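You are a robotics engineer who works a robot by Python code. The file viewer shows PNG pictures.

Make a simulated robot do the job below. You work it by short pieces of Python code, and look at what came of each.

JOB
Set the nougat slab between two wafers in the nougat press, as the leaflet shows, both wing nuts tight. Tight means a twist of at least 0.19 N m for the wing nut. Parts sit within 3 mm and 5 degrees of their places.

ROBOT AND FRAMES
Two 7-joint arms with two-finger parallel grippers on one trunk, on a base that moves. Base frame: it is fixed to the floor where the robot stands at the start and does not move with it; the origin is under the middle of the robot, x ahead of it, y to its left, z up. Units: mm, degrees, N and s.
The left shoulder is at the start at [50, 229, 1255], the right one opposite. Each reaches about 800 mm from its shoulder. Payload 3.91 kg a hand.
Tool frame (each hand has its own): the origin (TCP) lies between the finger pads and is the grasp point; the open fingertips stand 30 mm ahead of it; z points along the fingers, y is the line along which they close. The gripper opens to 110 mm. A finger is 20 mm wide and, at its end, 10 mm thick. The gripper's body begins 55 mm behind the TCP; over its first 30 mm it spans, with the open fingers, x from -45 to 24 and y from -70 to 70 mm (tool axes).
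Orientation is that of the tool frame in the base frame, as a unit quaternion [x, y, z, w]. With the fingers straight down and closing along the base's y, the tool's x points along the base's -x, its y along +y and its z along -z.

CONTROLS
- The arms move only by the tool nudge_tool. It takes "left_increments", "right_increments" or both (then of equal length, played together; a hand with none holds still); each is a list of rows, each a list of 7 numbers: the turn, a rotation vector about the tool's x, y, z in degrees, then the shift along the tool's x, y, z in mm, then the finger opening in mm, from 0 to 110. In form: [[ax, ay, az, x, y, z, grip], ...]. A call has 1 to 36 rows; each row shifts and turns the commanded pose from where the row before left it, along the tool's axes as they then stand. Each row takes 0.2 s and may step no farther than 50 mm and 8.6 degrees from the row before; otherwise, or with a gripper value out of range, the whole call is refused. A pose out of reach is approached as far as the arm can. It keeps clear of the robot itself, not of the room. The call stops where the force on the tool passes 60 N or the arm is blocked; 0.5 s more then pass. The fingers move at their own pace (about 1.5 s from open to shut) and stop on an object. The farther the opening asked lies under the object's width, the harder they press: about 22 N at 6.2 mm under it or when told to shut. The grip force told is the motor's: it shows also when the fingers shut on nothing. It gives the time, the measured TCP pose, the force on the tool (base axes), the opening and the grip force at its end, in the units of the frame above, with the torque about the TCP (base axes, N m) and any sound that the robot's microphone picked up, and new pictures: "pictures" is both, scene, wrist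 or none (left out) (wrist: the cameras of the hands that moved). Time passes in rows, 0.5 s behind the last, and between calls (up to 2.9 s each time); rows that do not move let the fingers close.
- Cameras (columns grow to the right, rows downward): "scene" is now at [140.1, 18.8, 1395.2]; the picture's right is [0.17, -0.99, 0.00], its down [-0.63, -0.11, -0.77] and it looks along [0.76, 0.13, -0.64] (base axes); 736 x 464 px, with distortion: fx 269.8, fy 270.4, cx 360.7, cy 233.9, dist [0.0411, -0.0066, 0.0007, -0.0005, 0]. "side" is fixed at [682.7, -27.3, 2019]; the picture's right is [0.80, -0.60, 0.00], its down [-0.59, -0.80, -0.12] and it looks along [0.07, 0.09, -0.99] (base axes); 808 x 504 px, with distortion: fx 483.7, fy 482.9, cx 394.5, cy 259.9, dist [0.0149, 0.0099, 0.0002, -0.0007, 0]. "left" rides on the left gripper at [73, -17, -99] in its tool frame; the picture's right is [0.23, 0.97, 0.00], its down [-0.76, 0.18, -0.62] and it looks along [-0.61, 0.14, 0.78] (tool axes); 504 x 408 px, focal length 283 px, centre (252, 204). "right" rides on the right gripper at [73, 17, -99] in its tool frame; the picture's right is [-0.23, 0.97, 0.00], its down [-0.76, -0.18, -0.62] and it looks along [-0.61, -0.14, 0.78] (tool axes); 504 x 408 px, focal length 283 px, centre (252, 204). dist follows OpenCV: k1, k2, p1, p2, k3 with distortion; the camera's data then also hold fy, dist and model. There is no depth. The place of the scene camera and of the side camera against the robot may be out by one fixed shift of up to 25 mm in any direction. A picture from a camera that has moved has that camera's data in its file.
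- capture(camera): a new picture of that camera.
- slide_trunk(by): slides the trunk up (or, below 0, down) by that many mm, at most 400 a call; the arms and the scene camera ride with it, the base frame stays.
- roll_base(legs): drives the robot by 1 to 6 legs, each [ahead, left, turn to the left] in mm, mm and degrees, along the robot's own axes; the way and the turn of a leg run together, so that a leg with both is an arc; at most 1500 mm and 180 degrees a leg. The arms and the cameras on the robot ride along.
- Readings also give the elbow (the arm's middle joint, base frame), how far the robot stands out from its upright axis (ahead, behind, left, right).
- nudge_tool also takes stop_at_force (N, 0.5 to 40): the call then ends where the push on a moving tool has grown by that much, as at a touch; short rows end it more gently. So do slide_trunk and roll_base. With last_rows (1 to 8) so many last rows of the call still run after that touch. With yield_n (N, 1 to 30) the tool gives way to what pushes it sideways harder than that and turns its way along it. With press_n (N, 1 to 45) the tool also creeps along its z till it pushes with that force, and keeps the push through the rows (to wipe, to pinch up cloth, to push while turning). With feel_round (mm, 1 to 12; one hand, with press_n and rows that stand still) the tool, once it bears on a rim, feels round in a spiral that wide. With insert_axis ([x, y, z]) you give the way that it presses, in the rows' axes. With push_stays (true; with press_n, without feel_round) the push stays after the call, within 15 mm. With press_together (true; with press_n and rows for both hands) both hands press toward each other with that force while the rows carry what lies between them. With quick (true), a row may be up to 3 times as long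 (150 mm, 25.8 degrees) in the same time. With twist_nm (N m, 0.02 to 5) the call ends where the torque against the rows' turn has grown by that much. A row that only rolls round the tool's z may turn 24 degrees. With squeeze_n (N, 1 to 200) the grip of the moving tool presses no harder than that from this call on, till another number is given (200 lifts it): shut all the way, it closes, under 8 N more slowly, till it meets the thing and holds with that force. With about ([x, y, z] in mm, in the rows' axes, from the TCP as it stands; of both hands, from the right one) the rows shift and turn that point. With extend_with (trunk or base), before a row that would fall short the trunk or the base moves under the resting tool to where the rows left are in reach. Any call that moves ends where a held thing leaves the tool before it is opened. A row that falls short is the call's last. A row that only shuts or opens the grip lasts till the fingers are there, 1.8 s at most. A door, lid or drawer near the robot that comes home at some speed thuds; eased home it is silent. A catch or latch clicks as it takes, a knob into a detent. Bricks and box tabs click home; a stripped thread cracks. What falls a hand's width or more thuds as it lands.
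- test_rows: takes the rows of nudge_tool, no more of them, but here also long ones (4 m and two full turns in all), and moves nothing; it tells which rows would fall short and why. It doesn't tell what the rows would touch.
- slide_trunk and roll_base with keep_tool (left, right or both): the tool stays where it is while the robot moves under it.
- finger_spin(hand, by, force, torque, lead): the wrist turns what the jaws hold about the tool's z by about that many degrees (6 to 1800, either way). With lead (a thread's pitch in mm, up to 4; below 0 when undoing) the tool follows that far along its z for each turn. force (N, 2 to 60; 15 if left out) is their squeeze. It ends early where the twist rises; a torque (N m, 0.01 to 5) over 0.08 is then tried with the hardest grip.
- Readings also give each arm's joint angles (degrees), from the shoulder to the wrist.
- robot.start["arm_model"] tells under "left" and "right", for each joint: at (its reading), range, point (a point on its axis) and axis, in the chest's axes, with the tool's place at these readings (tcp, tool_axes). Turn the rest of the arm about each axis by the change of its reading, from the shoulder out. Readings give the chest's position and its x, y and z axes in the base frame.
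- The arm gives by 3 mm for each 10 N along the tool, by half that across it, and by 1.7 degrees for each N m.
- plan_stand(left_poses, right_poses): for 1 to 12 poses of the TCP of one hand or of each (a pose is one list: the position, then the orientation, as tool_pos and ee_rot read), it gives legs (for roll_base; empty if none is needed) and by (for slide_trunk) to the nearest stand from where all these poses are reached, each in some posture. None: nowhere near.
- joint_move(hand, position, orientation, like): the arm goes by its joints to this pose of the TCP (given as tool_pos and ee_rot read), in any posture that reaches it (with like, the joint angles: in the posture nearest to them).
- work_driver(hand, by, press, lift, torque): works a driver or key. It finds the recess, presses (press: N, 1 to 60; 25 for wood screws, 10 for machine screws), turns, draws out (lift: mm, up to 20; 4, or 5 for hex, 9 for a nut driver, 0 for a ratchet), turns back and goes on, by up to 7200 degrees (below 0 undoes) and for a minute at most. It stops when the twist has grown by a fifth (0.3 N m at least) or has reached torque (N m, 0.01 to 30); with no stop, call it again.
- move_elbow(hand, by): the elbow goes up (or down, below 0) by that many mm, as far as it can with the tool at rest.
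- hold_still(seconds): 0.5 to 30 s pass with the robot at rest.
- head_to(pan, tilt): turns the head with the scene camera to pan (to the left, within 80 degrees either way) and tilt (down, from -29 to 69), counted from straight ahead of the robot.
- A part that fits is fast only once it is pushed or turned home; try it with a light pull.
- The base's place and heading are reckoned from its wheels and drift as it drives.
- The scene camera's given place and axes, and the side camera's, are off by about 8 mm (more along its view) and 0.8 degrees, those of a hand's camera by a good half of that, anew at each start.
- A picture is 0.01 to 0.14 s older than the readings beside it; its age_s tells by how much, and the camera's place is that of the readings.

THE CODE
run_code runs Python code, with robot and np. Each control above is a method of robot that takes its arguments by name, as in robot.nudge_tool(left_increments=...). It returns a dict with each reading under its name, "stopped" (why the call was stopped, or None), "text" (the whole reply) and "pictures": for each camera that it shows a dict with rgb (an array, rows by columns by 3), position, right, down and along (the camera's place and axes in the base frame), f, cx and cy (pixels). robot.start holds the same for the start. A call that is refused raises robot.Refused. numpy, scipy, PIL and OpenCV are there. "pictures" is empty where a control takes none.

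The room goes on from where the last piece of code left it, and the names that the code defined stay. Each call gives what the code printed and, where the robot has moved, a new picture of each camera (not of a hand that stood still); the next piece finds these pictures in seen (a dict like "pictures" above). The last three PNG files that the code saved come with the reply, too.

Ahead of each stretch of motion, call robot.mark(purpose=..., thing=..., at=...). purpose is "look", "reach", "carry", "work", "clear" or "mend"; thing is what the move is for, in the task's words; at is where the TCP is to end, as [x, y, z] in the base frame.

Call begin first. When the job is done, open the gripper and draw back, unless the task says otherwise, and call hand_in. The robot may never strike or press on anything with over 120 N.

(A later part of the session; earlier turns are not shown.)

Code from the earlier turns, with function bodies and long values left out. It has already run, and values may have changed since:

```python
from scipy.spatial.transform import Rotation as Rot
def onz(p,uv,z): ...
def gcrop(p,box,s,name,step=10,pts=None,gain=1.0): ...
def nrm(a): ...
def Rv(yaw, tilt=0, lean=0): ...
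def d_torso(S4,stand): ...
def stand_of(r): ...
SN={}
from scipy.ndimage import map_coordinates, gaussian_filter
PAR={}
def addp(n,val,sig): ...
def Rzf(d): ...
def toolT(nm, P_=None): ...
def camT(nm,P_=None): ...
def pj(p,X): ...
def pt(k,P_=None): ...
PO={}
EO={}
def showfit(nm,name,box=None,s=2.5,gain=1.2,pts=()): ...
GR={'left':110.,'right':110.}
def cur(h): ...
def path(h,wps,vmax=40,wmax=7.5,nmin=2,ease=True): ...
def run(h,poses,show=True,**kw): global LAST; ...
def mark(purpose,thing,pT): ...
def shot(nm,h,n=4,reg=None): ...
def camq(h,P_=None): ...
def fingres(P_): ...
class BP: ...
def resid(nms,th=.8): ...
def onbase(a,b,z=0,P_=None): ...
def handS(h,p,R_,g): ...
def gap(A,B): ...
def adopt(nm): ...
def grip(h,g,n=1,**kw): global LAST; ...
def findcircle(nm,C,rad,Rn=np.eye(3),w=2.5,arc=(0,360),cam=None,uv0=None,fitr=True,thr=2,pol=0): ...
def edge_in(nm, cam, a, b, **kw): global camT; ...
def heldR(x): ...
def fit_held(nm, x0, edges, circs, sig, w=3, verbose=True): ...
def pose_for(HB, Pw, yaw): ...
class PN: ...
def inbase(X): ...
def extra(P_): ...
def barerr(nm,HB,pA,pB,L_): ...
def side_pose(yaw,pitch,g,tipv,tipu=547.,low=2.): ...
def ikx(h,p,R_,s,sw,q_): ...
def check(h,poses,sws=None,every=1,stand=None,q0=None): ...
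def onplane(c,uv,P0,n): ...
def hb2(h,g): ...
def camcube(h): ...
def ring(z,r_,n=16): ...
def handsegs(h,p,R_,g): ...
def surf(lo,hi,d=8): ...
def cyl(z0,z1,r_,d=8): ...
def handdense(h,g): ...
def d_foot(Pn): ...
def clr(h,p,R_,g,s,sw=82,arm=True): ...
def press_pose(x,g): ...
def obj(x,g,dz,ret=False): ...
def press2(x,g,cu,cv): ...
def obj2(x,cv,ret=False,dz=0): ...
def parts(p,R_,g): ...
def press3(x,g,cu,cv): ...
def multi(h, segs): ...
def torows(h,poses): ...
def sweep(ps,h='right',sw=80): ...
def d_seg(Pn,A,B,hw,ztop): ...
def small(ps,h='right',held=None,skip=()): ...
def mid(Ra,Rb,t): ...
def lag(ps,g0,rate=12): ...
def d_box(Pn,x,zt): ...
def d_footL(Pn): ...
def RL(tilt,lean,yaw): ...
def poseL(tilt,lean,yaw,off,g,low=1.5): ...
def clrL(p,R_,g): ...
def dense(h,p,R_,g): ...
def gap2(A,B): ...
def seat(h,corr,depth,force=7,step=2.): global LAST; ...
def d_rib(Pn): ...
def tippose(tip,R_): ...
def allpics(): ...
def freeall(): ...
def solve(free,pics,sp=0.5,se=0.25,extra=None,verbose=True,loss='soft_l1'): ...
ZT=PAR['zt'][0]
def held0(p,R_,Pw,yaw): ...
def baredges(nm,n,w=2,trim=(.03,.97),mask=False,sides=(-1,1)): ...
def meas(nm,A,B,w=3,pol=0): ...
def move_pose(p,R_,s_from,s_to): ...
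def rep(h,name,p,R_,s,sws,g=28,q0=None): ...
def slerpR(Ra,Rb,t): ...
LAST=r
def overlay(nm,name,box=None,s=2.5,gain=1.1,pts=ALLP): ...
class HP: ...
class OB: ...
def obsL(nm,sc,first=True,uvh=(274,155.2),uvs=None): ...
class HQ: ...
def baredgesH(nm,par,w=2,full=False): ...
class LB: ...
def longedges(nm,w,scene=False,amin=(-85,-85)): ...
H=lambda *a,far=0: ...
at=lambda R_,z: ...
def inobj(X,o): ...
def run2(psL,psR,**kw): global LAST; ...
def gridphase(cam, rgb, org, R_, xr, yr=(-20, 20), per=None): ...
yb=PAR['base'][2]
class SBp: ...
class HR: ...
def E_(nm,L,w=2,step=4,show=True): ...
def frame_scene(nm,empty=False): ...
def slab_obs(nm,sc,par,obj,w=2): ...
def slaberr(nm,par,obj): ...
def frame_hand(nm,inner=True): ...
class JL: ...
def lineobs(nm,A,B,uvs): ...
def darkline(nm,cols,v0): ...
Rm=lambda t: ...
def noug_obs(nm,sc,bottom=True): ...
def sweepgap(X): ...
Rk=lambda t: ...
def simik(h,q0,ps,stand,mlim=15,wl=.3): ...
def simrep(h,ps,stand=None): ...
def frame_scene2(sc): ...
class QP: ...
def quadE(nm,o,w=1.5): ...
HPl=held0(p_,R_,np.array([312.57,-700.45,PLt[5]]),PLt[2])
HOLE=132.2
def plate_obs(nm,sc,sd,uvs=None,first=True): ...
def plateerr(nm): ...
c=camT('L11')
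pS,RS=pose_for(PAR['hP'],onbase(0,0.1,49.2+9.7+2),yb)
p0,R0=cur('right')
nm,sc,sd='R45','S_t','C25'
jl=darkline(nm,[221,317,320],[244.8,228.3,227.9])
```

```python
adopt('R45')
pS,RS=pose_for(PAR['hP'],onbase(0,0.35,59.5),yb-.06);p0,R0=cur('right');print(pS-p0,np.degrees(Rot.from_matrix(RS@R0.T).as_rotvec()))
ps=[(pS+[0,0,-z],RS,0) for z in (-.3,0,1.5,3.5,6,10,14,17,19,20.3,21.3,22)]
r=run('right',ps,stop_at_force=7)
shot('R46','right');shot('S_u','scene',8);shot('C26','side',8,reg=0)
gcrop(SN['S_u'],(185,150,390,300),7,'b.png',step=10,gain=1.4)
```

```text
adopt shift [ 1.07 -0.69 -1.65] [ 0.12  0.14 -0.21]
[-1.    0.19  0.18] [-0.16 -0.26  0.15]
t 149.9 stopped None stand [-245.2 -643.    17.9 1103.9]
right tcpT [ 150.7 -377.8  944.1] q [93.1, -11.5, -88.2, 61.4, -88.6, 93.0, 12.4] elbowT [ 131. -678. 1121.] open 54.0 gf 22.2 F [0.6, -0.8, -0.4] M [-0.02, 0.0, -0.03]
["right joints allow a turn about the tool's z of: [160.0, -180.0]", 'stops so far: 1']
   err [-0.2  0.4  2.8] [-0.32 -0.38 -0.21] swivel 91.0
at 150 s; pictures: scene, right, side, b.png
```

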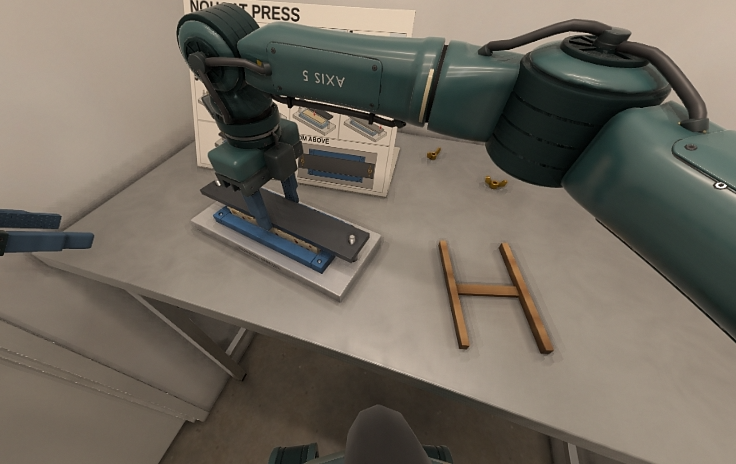

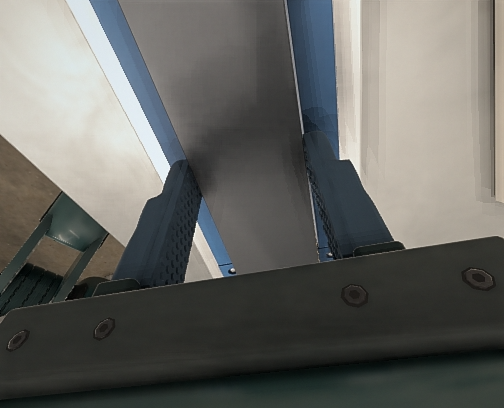

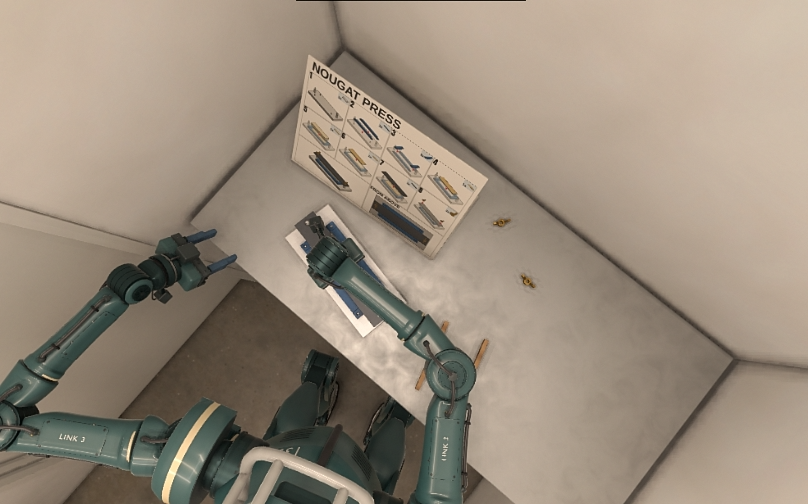

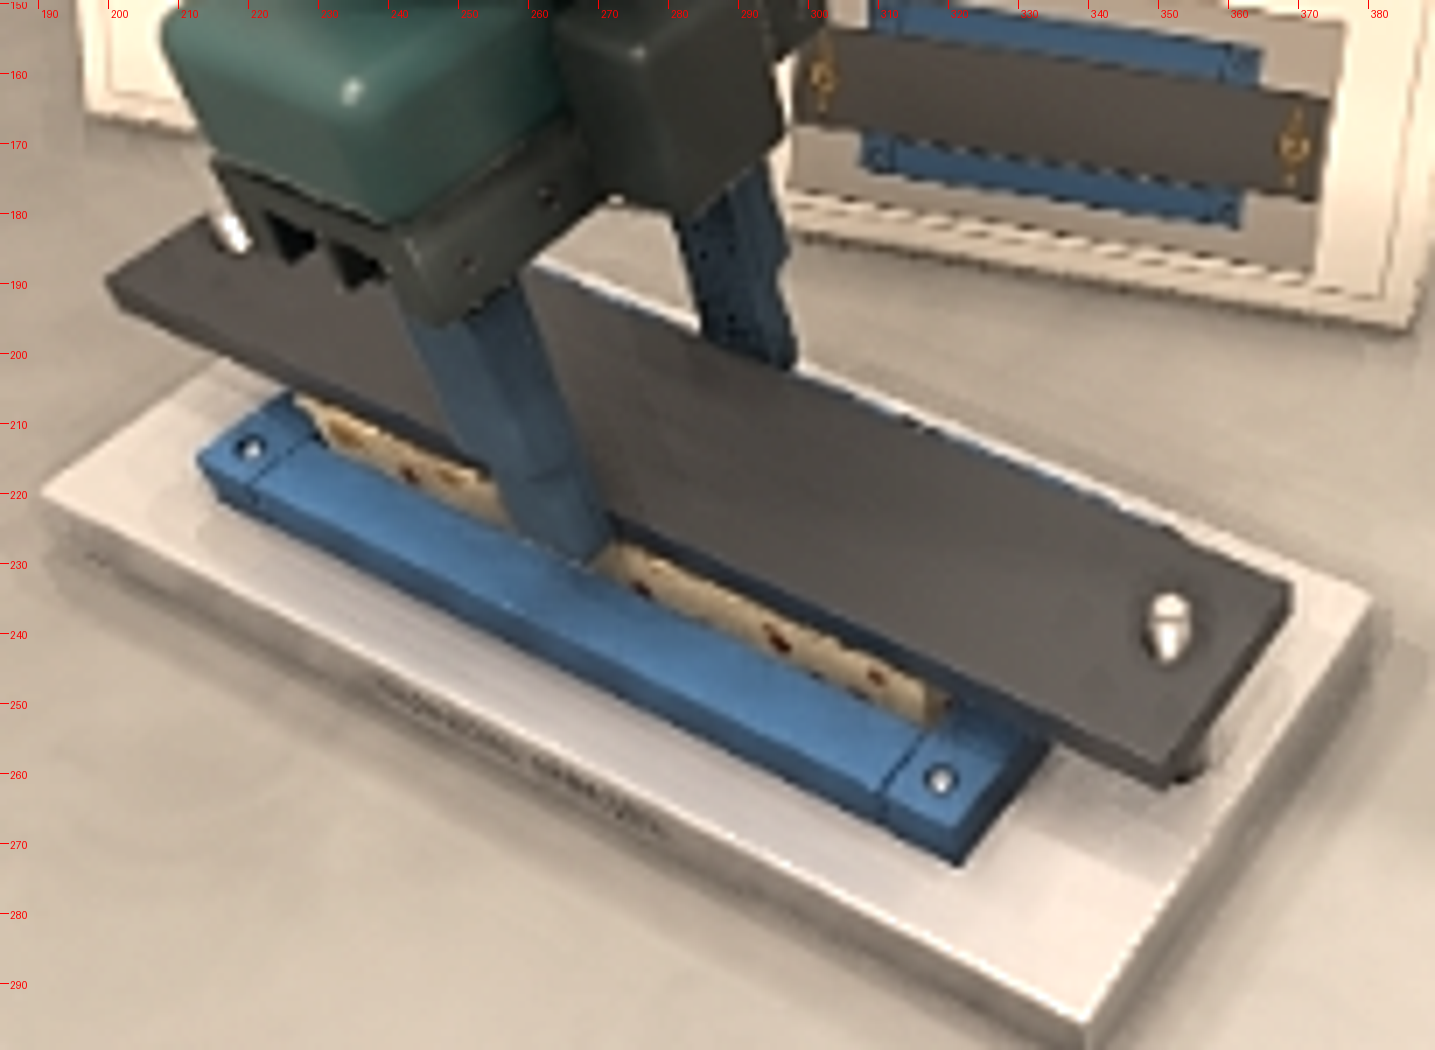

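```python
nm,sc,sd='R46','S_u','C26';PO[nm]={PN(1,-1,1):(231.3,270)};PO[sc]={};PO[sd]={}
for it in range(3):
    plate_obs(nm,sc,sd,None,it==0);PO[sc]={};EO[nm]+=E_(nm,[(LB(0,60,-1,1),LB(0,88,-1,1))],2,3,False)
    solve(['n_'+nm,'n_'+sc,'n_'+sd],[nm,sc,sd],sp=.3,verbose=[])
plateerr(nm)
# thread pitch from the stud's stripes
for n_,a_ in(('R26',132.4),('R25',132.4),('L11',-132.2)):
    c=camT(n_);d=nrm((c['position']-onbase(a_,0,40))*[1,1,0]);zs=np.arange(31,48,.05);uv=pj(c,np.array([onbase(a_,0,z)+d*4 for z in zs]))
    I=map_coordinates(c['rgb'].astype(float).mean(2),[uv[:,1],uv[:,0]],order=3);I-=gaussian_filter(I,25);ps_=np.arange(.9,4,.01);sp_=[abs((I*np.exp(2j*np.pi*zs/p)).sum()) for p in ps_];print(n_,'period',ps_[np.argmax(sp_)].round(2))
def tri(obs):
    A=np.zeros((3,3));b=np.zeros(3)
    for n_,uv in obs:
        c=camT(n_);d=nrm(onz(c,uv,860)-c['position']);M=np.eye(3)-np.outer(d,d);A+=M;b+=M@c['position']
    return np.linalg.solve(A,b)
gcrop(SN['R41'],(415,125,490,222),12,'a.png',step=10,gain=1.1);gcrop(SN['R26'],(135,160,195,220),15,'b.png',step=10,gain=1.2)
print([k for k in PO if 'nutB' in PO[k]],[k for k in PO if 'nutA' in PO[k]])
```

```text
R46 [11, 23, 6]
R46 [22]
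S_u [22, 8, 21, 15, 6]
C26 [7, 7, 9, 4, 11, 0, 5, 17, 11, 4, 4]
R46 [11, 25, 6]
R46 [23]
S_u [22, 8, 23, 15, 6]
C26 [7, 7, 9, 4, 11, 0, 5, 17, 11, 4, 4]
R46 [11, 25, 6]
R46 [22]
S_u [22, 8, 23, 15, 6]
C26 [7, 7, 9, 4, 11, 0, 5, 17, 11, 4, 4]
left hole [-132.61   -0.     39.19] right hole [131.79  -0.81  39.51]
R26 period 3.99
R25 period 3.99
L11 period 1.74
['S0', 'R4', 'C5', 'R1', 'S4', 'C6', 'R5', 'R16', 'R40', 'R41'] ['S0', 'R3', 'C5', 'R1', 'S4', 'C6', 'R6', 'R21', 'R22']
at 150 s; pictures: a.png, b.png
```

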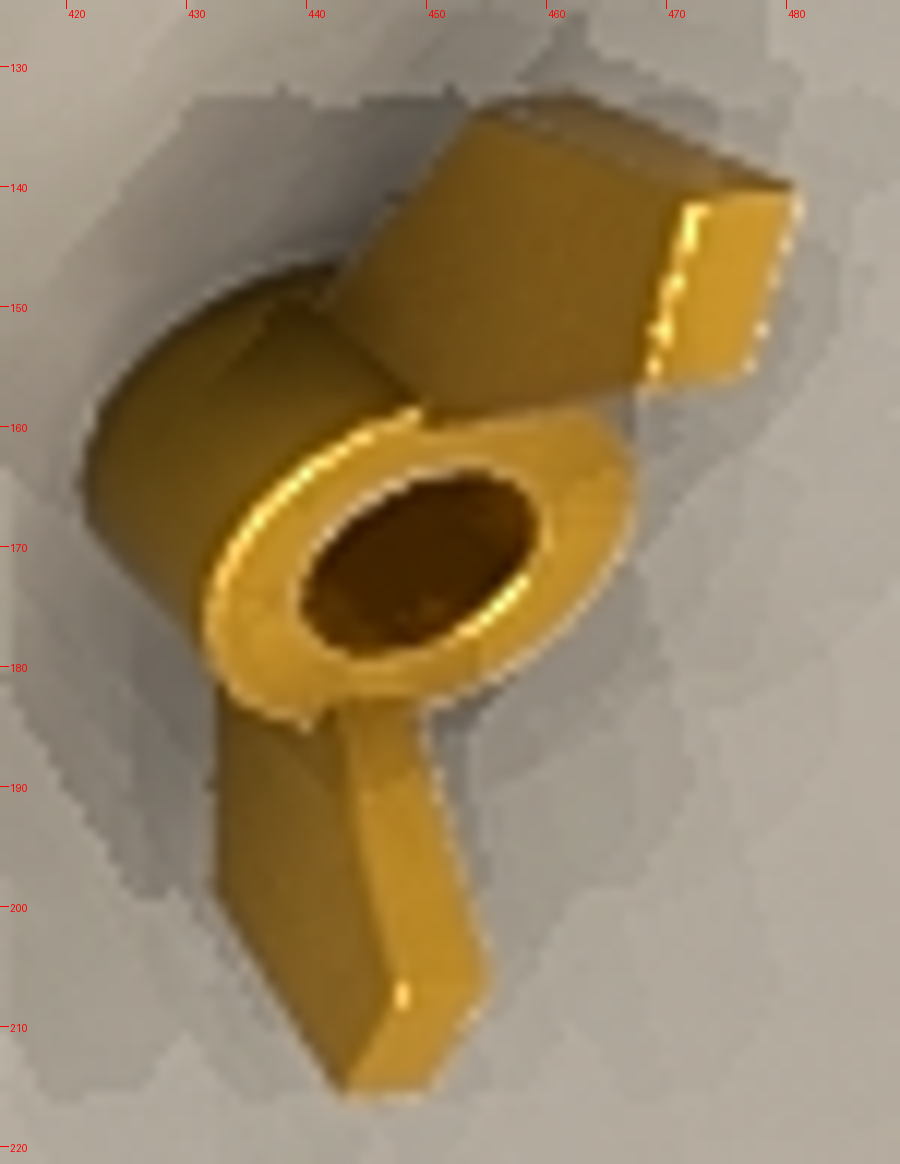

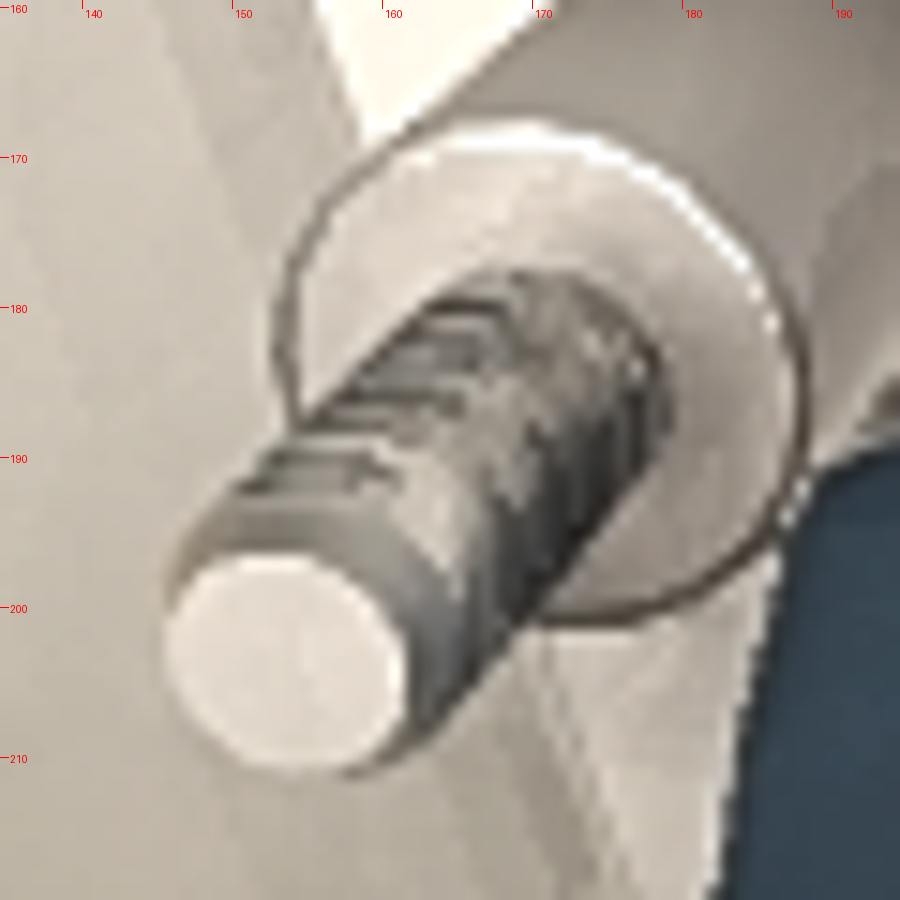

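```python
NB=PAR['nutB'];print(NB,tri([('R40',(414.76,136.83)),('R41',(449.38,171.65))]))
c=camT('R41')
for h_ in (878,879,880,881):
    A=[onz(c,u,h_) for u in[(472,141),(480.7,140.3),(468.5,156.8),(476.7,156.3),(443.3,215.6),(450.3,215.3),(448,207),(455.3,206)]]
    ctr=np.mean(A,0);d=(A[0]+A[1])/2-(A[4]+A[5])/2;print(h_,ctr-NB,'span',np.linalg.norm(d).round(1),'yaw',np.degrees(np.arctan2(-d[1],-d[0])).round(1),'thick',np.linalg.norm(A[0]-A[1]).round(1),'top len',np.linalg.norm(A[0]-A[2]).round(1))
yB=-94.7;n_=Rzf(yB)[:,1];e_=Rzf(yB)[:,0]
for uv in [(472,141),(468.5,156.8),(454,134),(441.5,150),(450,159.7),(443.3,215.6),(448,207),(432.3,199)]:
    X=onplane(c,uv,NB-n_*1.9,n_);print(uv,round((X-NB)@e_,1),round(X[2]-ZT,1))
print(findcircle('R41',NB,8.3,w=2.5,arc=(100,260)),findcircle('R41',NB,8.3,w=2.5,arc=(-60,60)))
```

```text
[ 405.45 -721.76  869.91] [ 404.14 -720.23  871.77]
878 [ 0.93 -0.87  8.09] span 41.7 yaw -95.2 thick 3.5 top len 7.8
879 [0.19 0.03 9.09] span 41.3 yaw -95.2 thick 3.5 top len 7.7
880 [-0.54  0.92 10.09] span 40.9 yaw -95.2 thick 3.4 top len 7.6
881 [-1.28  1.81 11.09] span 40.6 yaw -95.2 thick 3.4 top len 7.5
(472, 141) -21.4 19.6
(468.5, 156.8) -14.7 20.9
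(454, 134) -18.9 7.9
(441.5, 150) -8.1 3.0
(450, 159.7) -7.3 10.8
(443.3, 215.6) 20.3 19.2
(448, 207) 13.8 20.1
(432.3, 199) 18.8 7.5
((np.float64(449.42), np.float64(171.39)), np.float64(8.08), 0.1, 46) ((np.float64(449.76), np.float64(170.85)), np.float64(7.53), 0.09, 48)
at 150 s; pictures: none, as the robot has not moved
```

```python
gB=np.array([NB[0],NB[1],890.3]);RB_=Rv(-95.2);p0,R0=cur('right');p0=p0+[0,0,1.5]
GR['right']=64
ps=path('right',[(p0+[0,-2,16],R0,64),(p0+[22,-50,34],slerpR(R0,RB_,.1),64),(np.array([262,-570,972.]),slerpR(R0,RB_,.6),30),(gB+[-20,16,60],RB_,30),(gB+[0,0,34],RB_,30)],vmax=36,wmax=7)
for q in ps: print(q[0].round(),q[2])
small(lag(ps,64),skip=('sR','plate'));check('right',ps);sweep(lag(ps,64))
GR['right']=0
mark('clear','press plate',p0+[0,0,30])
r=grip('right',64)
mark('reach','wing nut',gB)
r=run('right',ps)
shot('R47','right');shot('S_v','scene',8);shot('C27','side',8,reg=0)
gcrop(SN['R47'],(170,40,350,220),7,'a.png',step=10,pts=[pj(camT('R47'),NB)[0]]);gcrop(SN['S_v'],(185,150,390,300),7,'b.png',step=10,gain=1.3)
```

```text
[ 151. -379.  954.] 64
[ 155. -391.  968.] 64
[ 172. -427.  977.] 64
[ 189. -458.  977.] 30
[ 207. -488.  976.] 30
[ 226. -518.  975.] 30
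[ 246. -548.  973.] 30
[ 267. -576.  972.] 30
[ 289. -605.  970.] 30
[ 314. -633.  967.] 30
[ 339. -660.  963.] 30
[ 363. -685.  958.] 30
[ 385. -705.  950.] 30
[ 399. -717.  934.] 30
[ 405. -722.  924.] 30
small {'nutB': (16, 14), 'nutBh': (24, 14)}
 sw 91.0 rows 15 margin (11, 2) D 546 qend [ 91.  35. -89.  61. -90.  91. -41.] {'fing.table': (34, 14)}
{'rib': (47, 7), 'wall': (109, 14), 'card': (61, 9), 'table': (119, 14), 'ftab': (34, 14), 'reach': (56, 14), 'forearm': (167, 8), 'elbowtab': (155, 14)}
t 150.5 stopped None stand [-245.3 -643.    17.9 1103.8]
right tcpT [ 150.  -376.3  941.7] q [92.9, -11.5, -88.3, 61.4, -88.7, 92.8, 12.4] elbowT [ 132. -675. 1117.] open 63.7 gf 0.1 F [-0.4, -0.4, 0.3] M [0.0, 0.01, 0.0]
["right joints allow a turn about the tool's z of: [160.0, -180.0]", 'stops so far: 1']
t 153.9 stopped None stand [-245.3 -643.    17.9 1103.8]
right tcpT [ 405.  -722.3  926.8] q [89.8, 34.7, -86.8, 60.9, -91.7, 92.7, -40.5] elbowT [ 175. -916. 1105.] open 30.1 gf 0.2 F [0.0, 0.3, -0.6] M [0.0, 0.03, 0.0]
["right joints allow a turn about the tool's z of: [210.0, -130.0]", 'stops so far: 1']
   err [-0.4 -0.6  2.5] [-0.07  0.09 -0.18] swivel 87.0
at 154 s; pictures: scene, right, side, a.png, b.png
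```

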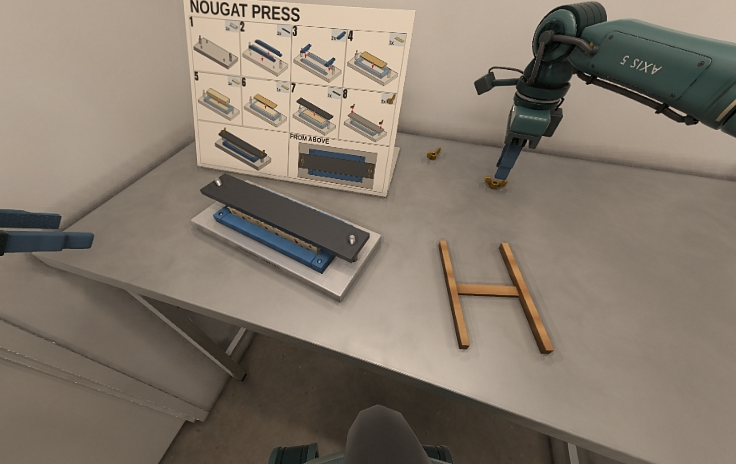

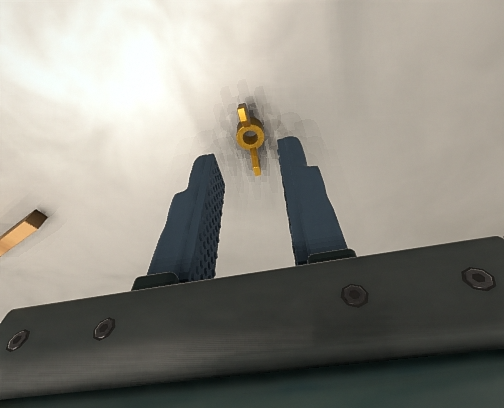

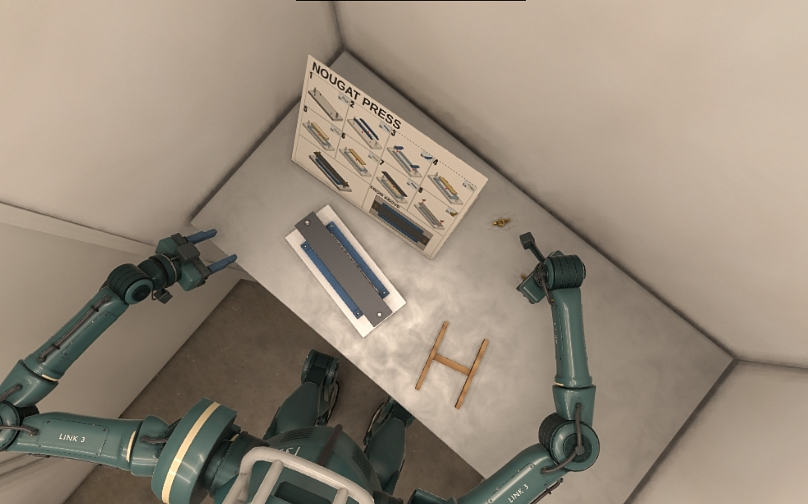

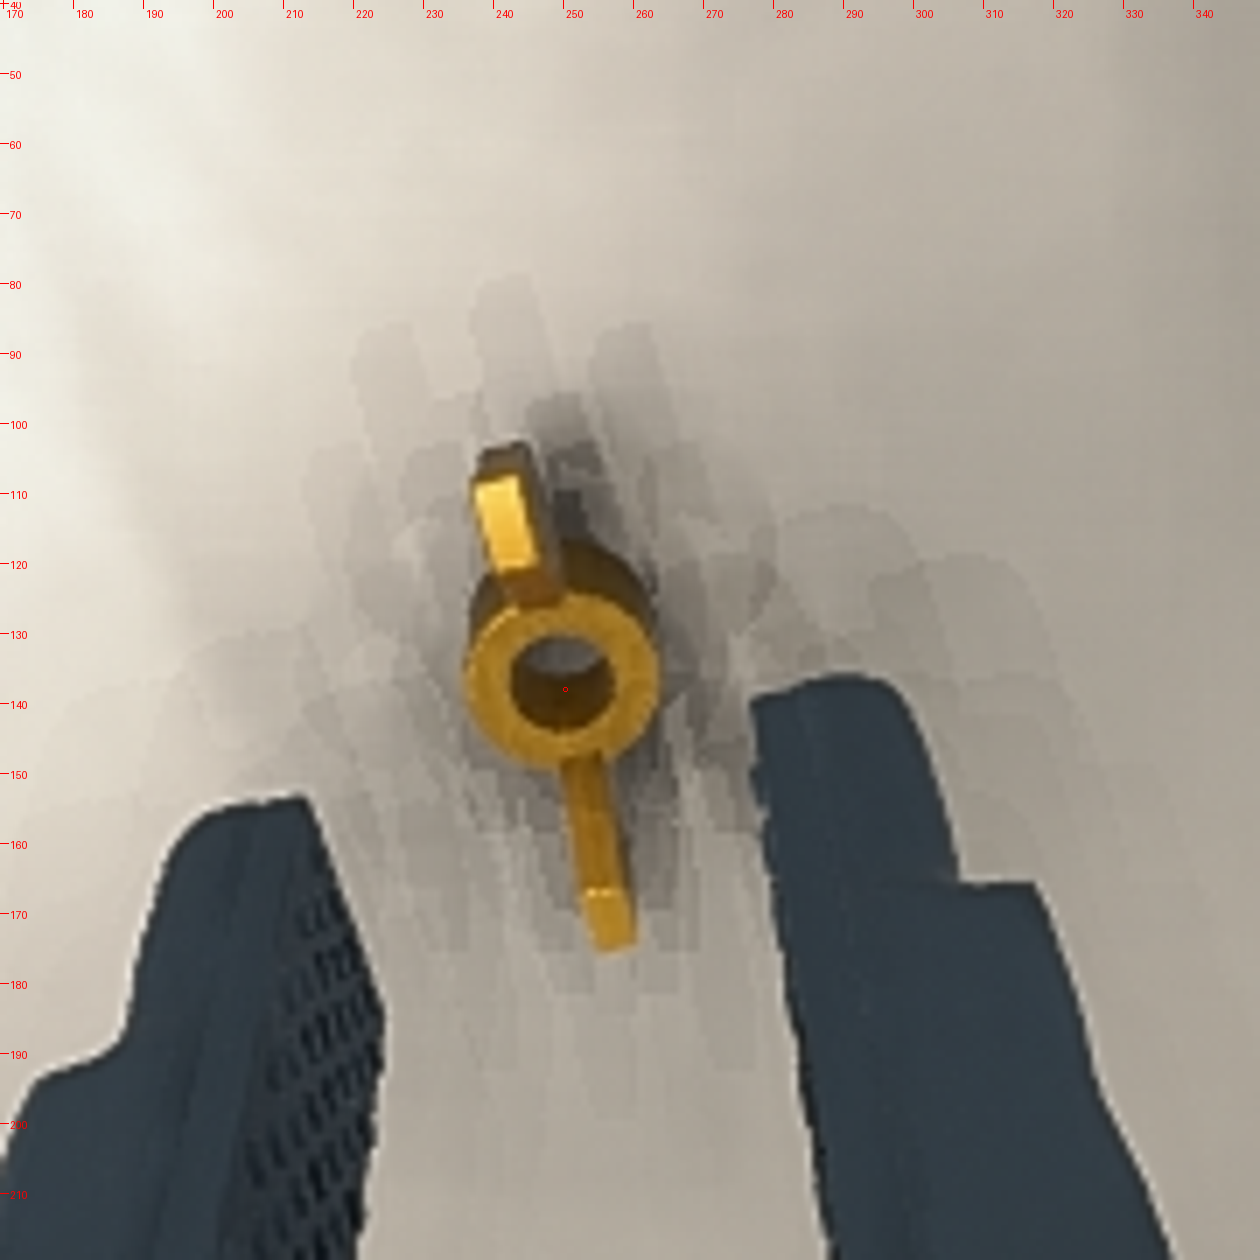

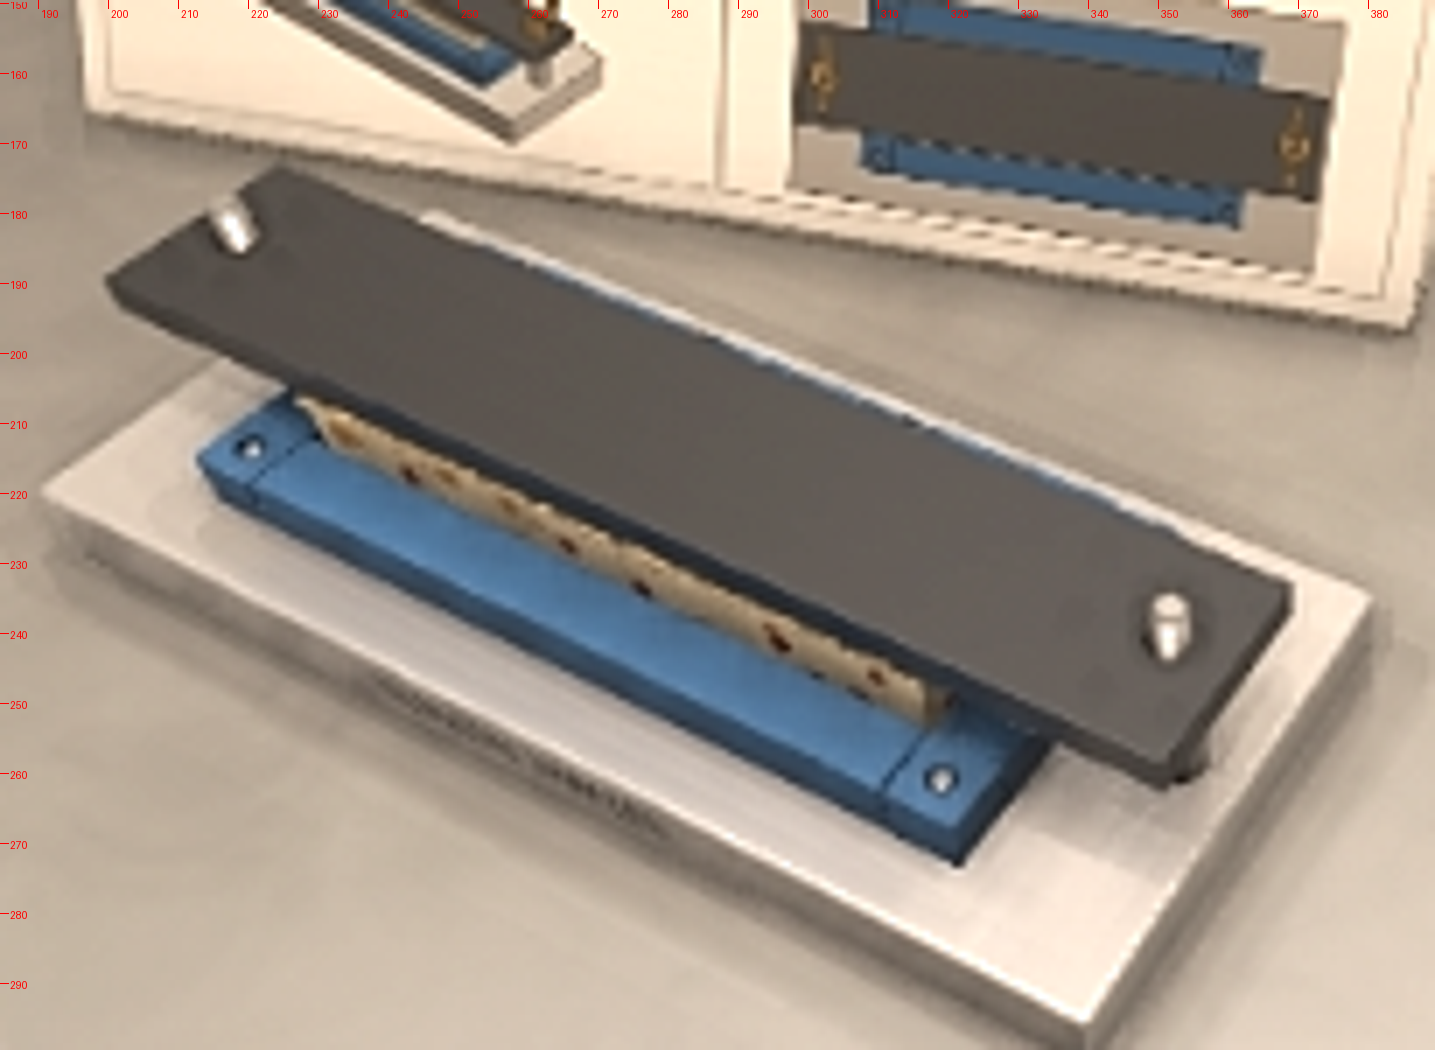

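```python
nm='R47';o=findcircle(nm,NB,4.3,uv0=(250,137),w=1.5,arc=(0,360));o2=findcircle(nm,NB,8.1,uv0=(250,136.7),w=1.5);print(o,o2)
PO[nm]={'nutB':o[0]};EO[nm]=[];solve(['n_R47'],[nm],sp=.2,verbose=['n_R47'])
c=camT(nm);A=[onz(c,u,879) for u in[(240.6,107.6),(257.3,174.7)]];d=A[1]-A[0];print('wing yaw',np.degrees(np.arctan2(d[1],d[0])),np.mean(A,0)-NB)
adopt(nm)
ps=path('right',[(gB,RB_,30)],vmax=9,wmax=3)
r=run('right',ps)
shot('R48','right');nm='R48'
gcrop(SN[nm],(190,90,330,230),9,'a.png',step=10,pts=[pj(camT(nm),NB)[0]])
```

```text
((np.float64(249.74), np.float64(137.16)), np.float64(4.32), 0.09, 48) ((np.float64(249.84), np.float64(137.12)), np.float64(7.93), 0.09, 39)
cost 0.3 n 8
n_R47 [ 0.31 -0.42  0.17 -0.   -0.   -0.  ] +- [0.13 0.35 0.68 0.06 0.06 0.06]
wing yaw -96.07330302478337 [0.08 0.43 9.09]
adopt shift [-0.67 -1.18  1.88] [-0.07  0.08 -0.18]
t 155.2 stopped None stand [-245.3 -643.    17.9 1103.8]
right tcpT [ 404.1 -722.   890.4] q [86.4, 34.8, -87.5, 61.2, -93.0, 88.8, -40.5] elbowT [ 170. -914. 1088.] open 30.1 gf 0.2 F [0.3, -0.2, -0.9] M [-0.01, 0.0, 0.01]
["right joints allow a turn about the tool's z of: [210.0, -130.0]", 'stops so far: 1']
   err [-1.4 -0.2  0.1] [ 0.04 -0.25  0.06] swivel 88.0
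at 155 s; pictures: scene, right, side, a.png
```

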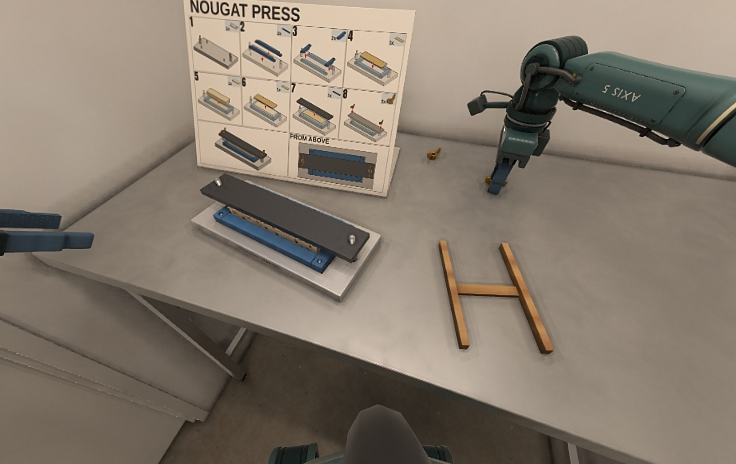

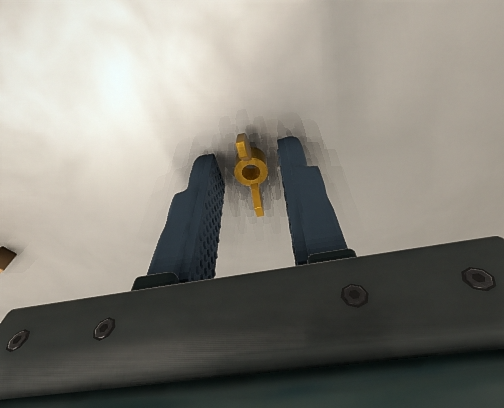

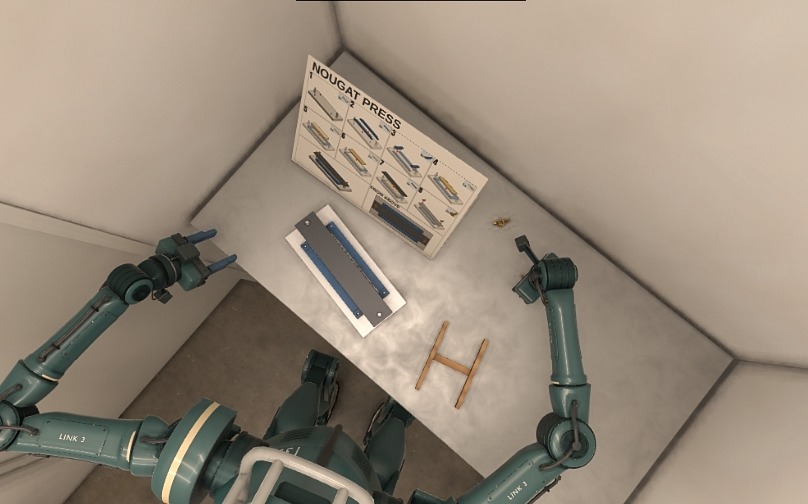

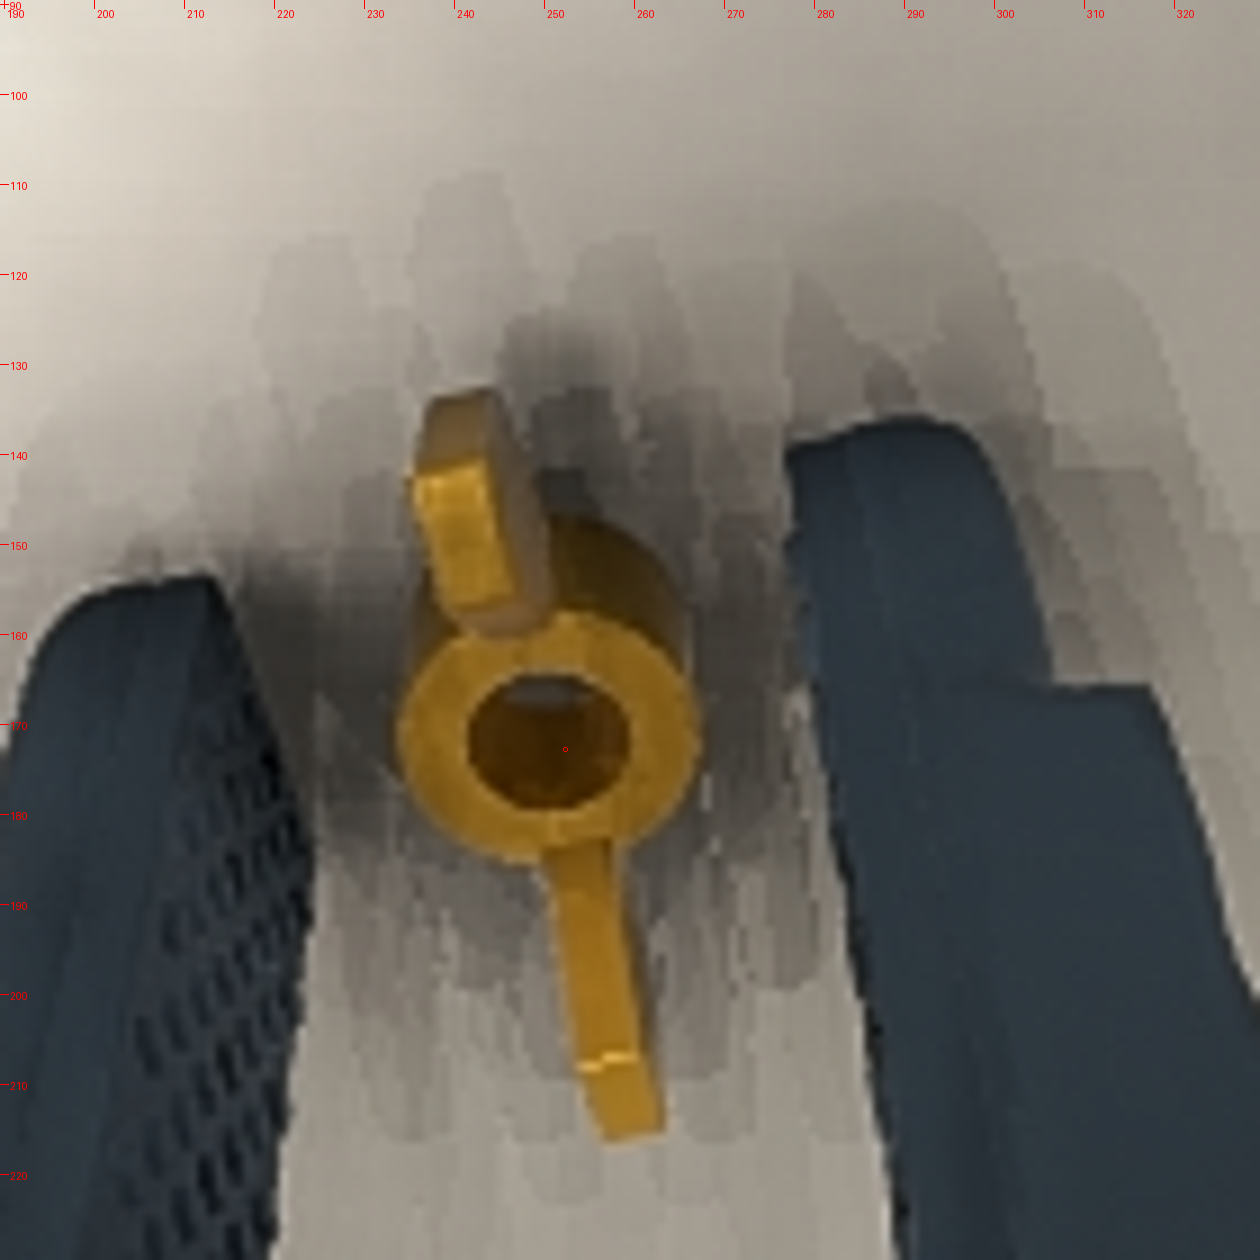

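```python
nm='R48';o=findcircle(nm,NB,4.3,uv0=(250.5,171.8),w=1.5);print(o)
PO[nm]={'nutB':o[0]};EO[nm]=[];solve(['n_R48'],[nm],sp=.2,verbose=['n_R48'])
p_,R_=toolT(nm);print('hub top in tool',R_.T@(NB-p_))
cq=camq('right')
for z_ in (19.5,20.5,21.5): print(z_,onz(cq,o[0],z_))
```

```text
((np.float64(250.49), np.float64(172.05)), np.float64(4.33), 0.1, 48)
cost 0.7 n 8
n_R48 [ 0.84 -0.36  0.19 -0.   -0.   -0.  ] +- [0.1  0.42 0.65 0.06 0.06 0.06]
hub top in tool [ 0.1   0.68 21.19]
19.5 [ 1.16  0.92 19.5 ]
20.5 [ 0.53  0.77 20.5 ]
21.5 [-0.09  0.63 21.5 ]
at 155 s; pictures: none, as the robot has not moved
```

```python
adopt('R48')
r=grip('right',0)
STR=onbase(132.3,0,49.25);STL=onbase(-132.25,0,49.25)
s=stand_of(LAST);qn=np.array(LAST['right_joint angles'])
for y_ in (60,90,100,110): print(y_,ikx('right',STR+[0,0,35],Rv(y_),s,88,qn).round())
shot('R49','right');nm='R49';o=findcircle(nm,NB,4.3,uv0=(249,172),w=2);print(o,[onz(camq('right'),o[0],z_).round(2) for z_ in(20.5,21,21.5)])
```

```text
adopt shift [-0.79 -0.06  0.79] [ 0.07 -0.27 -0.02]
t 156.0 stopped None stand [-245.3 -643.    17.9 1103.8]
right tcpT [ 404.2 -722.   890.4] q [86.4, 34.8, -87.5, 61.2, -93.0, 88.8, -40.5] elbowT [ 170. -914. 1088.] open 15.2 gf 21.8 F [0.2, 0.2, -0.2] M [0.02, -0.02, 0.0]
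["right joints allow a turn about the tool's z of: [210.0, -130.0]", 'stops so far: 1']
60 [  93.   13.  -83.  100.  -86.   97. -135.]
90 [  93.   13.  -83.  100.  -86.   97. -165.]
100 [  93.   13.  -83.  100.  -86.   97. -175.]
110 [ 93.  13. -83. 100. -86.  97. 175.]
((np.float64(248.9), np.float64(172.37)), np.float64(4.33), 0.11, 44) [array([ 0.53, -0.01, 20.5 ]), array([ 0.22, -0.08, 21.  ]), array([-0.09, -0.16, 21.5 ])]
at 156 s; pictures: scene, right, side
```

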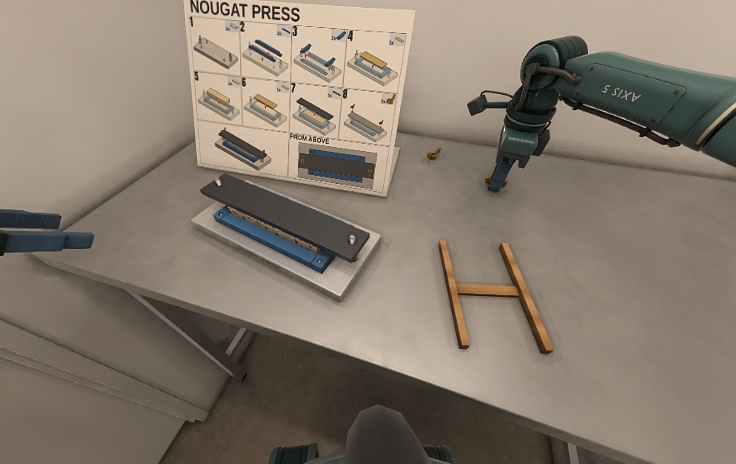

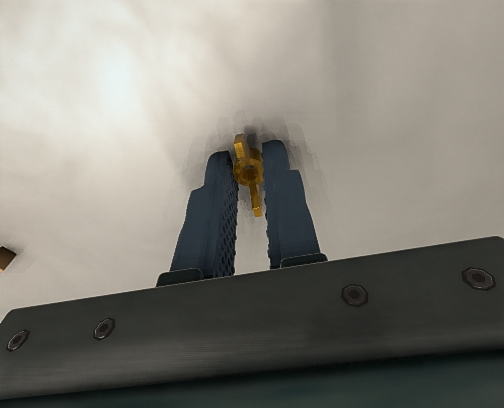

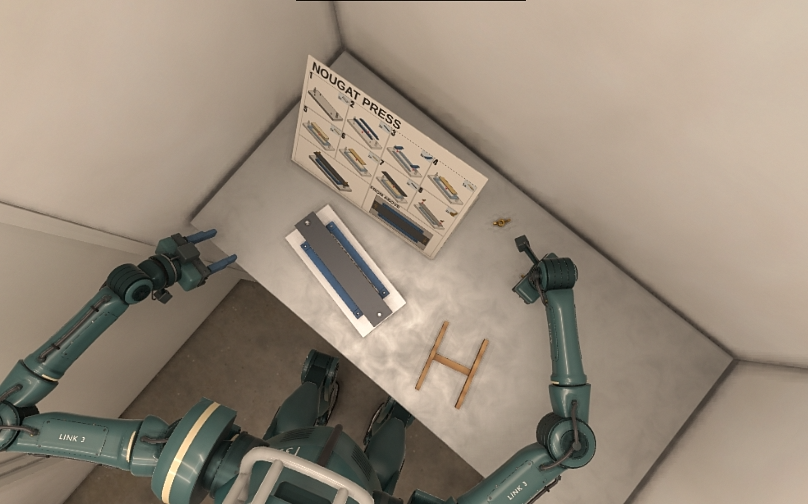

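```python
HNut=np.array([.2,-.08,21.0]);NH=10.4
yS=78.0;RS=Rv(yS);pH=STR+[0,0,5+NH]-RS@HNut;p0,R0=cur('right')
Ry=lambda t:Rv(-95.2+(yS+95.2)*t)
ps=path('right',[(p0+[-2,2,25],Ry(.06)),(np.array([335,-672,955.]),Ry(.33)),(np.array([215,-580,975.]),Ry(.67)),(pH+[12,-10,8],Ry(.92)),(pH,RS)],vmax=28,wmax=8.3)
print(len(ps));small([(a,b,16) for a,b,c_ in ps],skip=('sR','plate','nutB','nutBh'));check('right',ps);sweep([(a,b,16) for a,b,c_ in ps])
print(min(d_torso(dense('right',a,b,16),stand_of(LAST)) for a,b,c_ in ps))
mark('carry','wing nut',pH-[0,0,6])
r=run('right',ps)
shot('R50','right');shot('S_w','scene',8);shot('C28','side',8,reg=0)
gcrop(SN['R50'],(130,40,390,270),5,'a.png',step=10,pts=[pj(camT('R50'),STR)[0]],gain=1.3);gcrop(SN['S_w'],(310,195,390,275),14,'b.png',step=10,gain=1.3)
```

```text
23
small {'studR': (7, 22)}
 sw 88.0 rows 23 margin (17, 6) D 545 qend [  93.   13.  -83.  100.  -86.   97. -153.] {'fing.table': (8, 0)}
{'rib': (149, 10), 'wall': (111, 0), 'card': (93, 10), 'table': (93, 0), 'ftab': (8, 0), 'reach': (57, 0), 'forearm': (186, 8), 'elbowtab': (142, 0)}
167.85665385469775
t 160.9 stopped None stand [-244.9 -644.2   17.9 1100.8]
right tcpT [ 123.8 -508.5  966.6] q [92.6, 13.1, -82.7, 99.5, -86.4, 97.5, -153.3] elbowT [ 178. -802. 1119.] open 15.2 gf 21.9 F [-0.3, 0.0, 0.1] M [0.01, 0.03, -0.01]
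["right joints allow a turn about the tool's z of: [330.0, -10.0]", 'stops so far: 1']
   err [-0.8 -0.2 -1.1] [-0.04 -0.16 -0.2 ] swivel 87.0
at 161 s; pictures: scene, right, side, a.png, b.png
```

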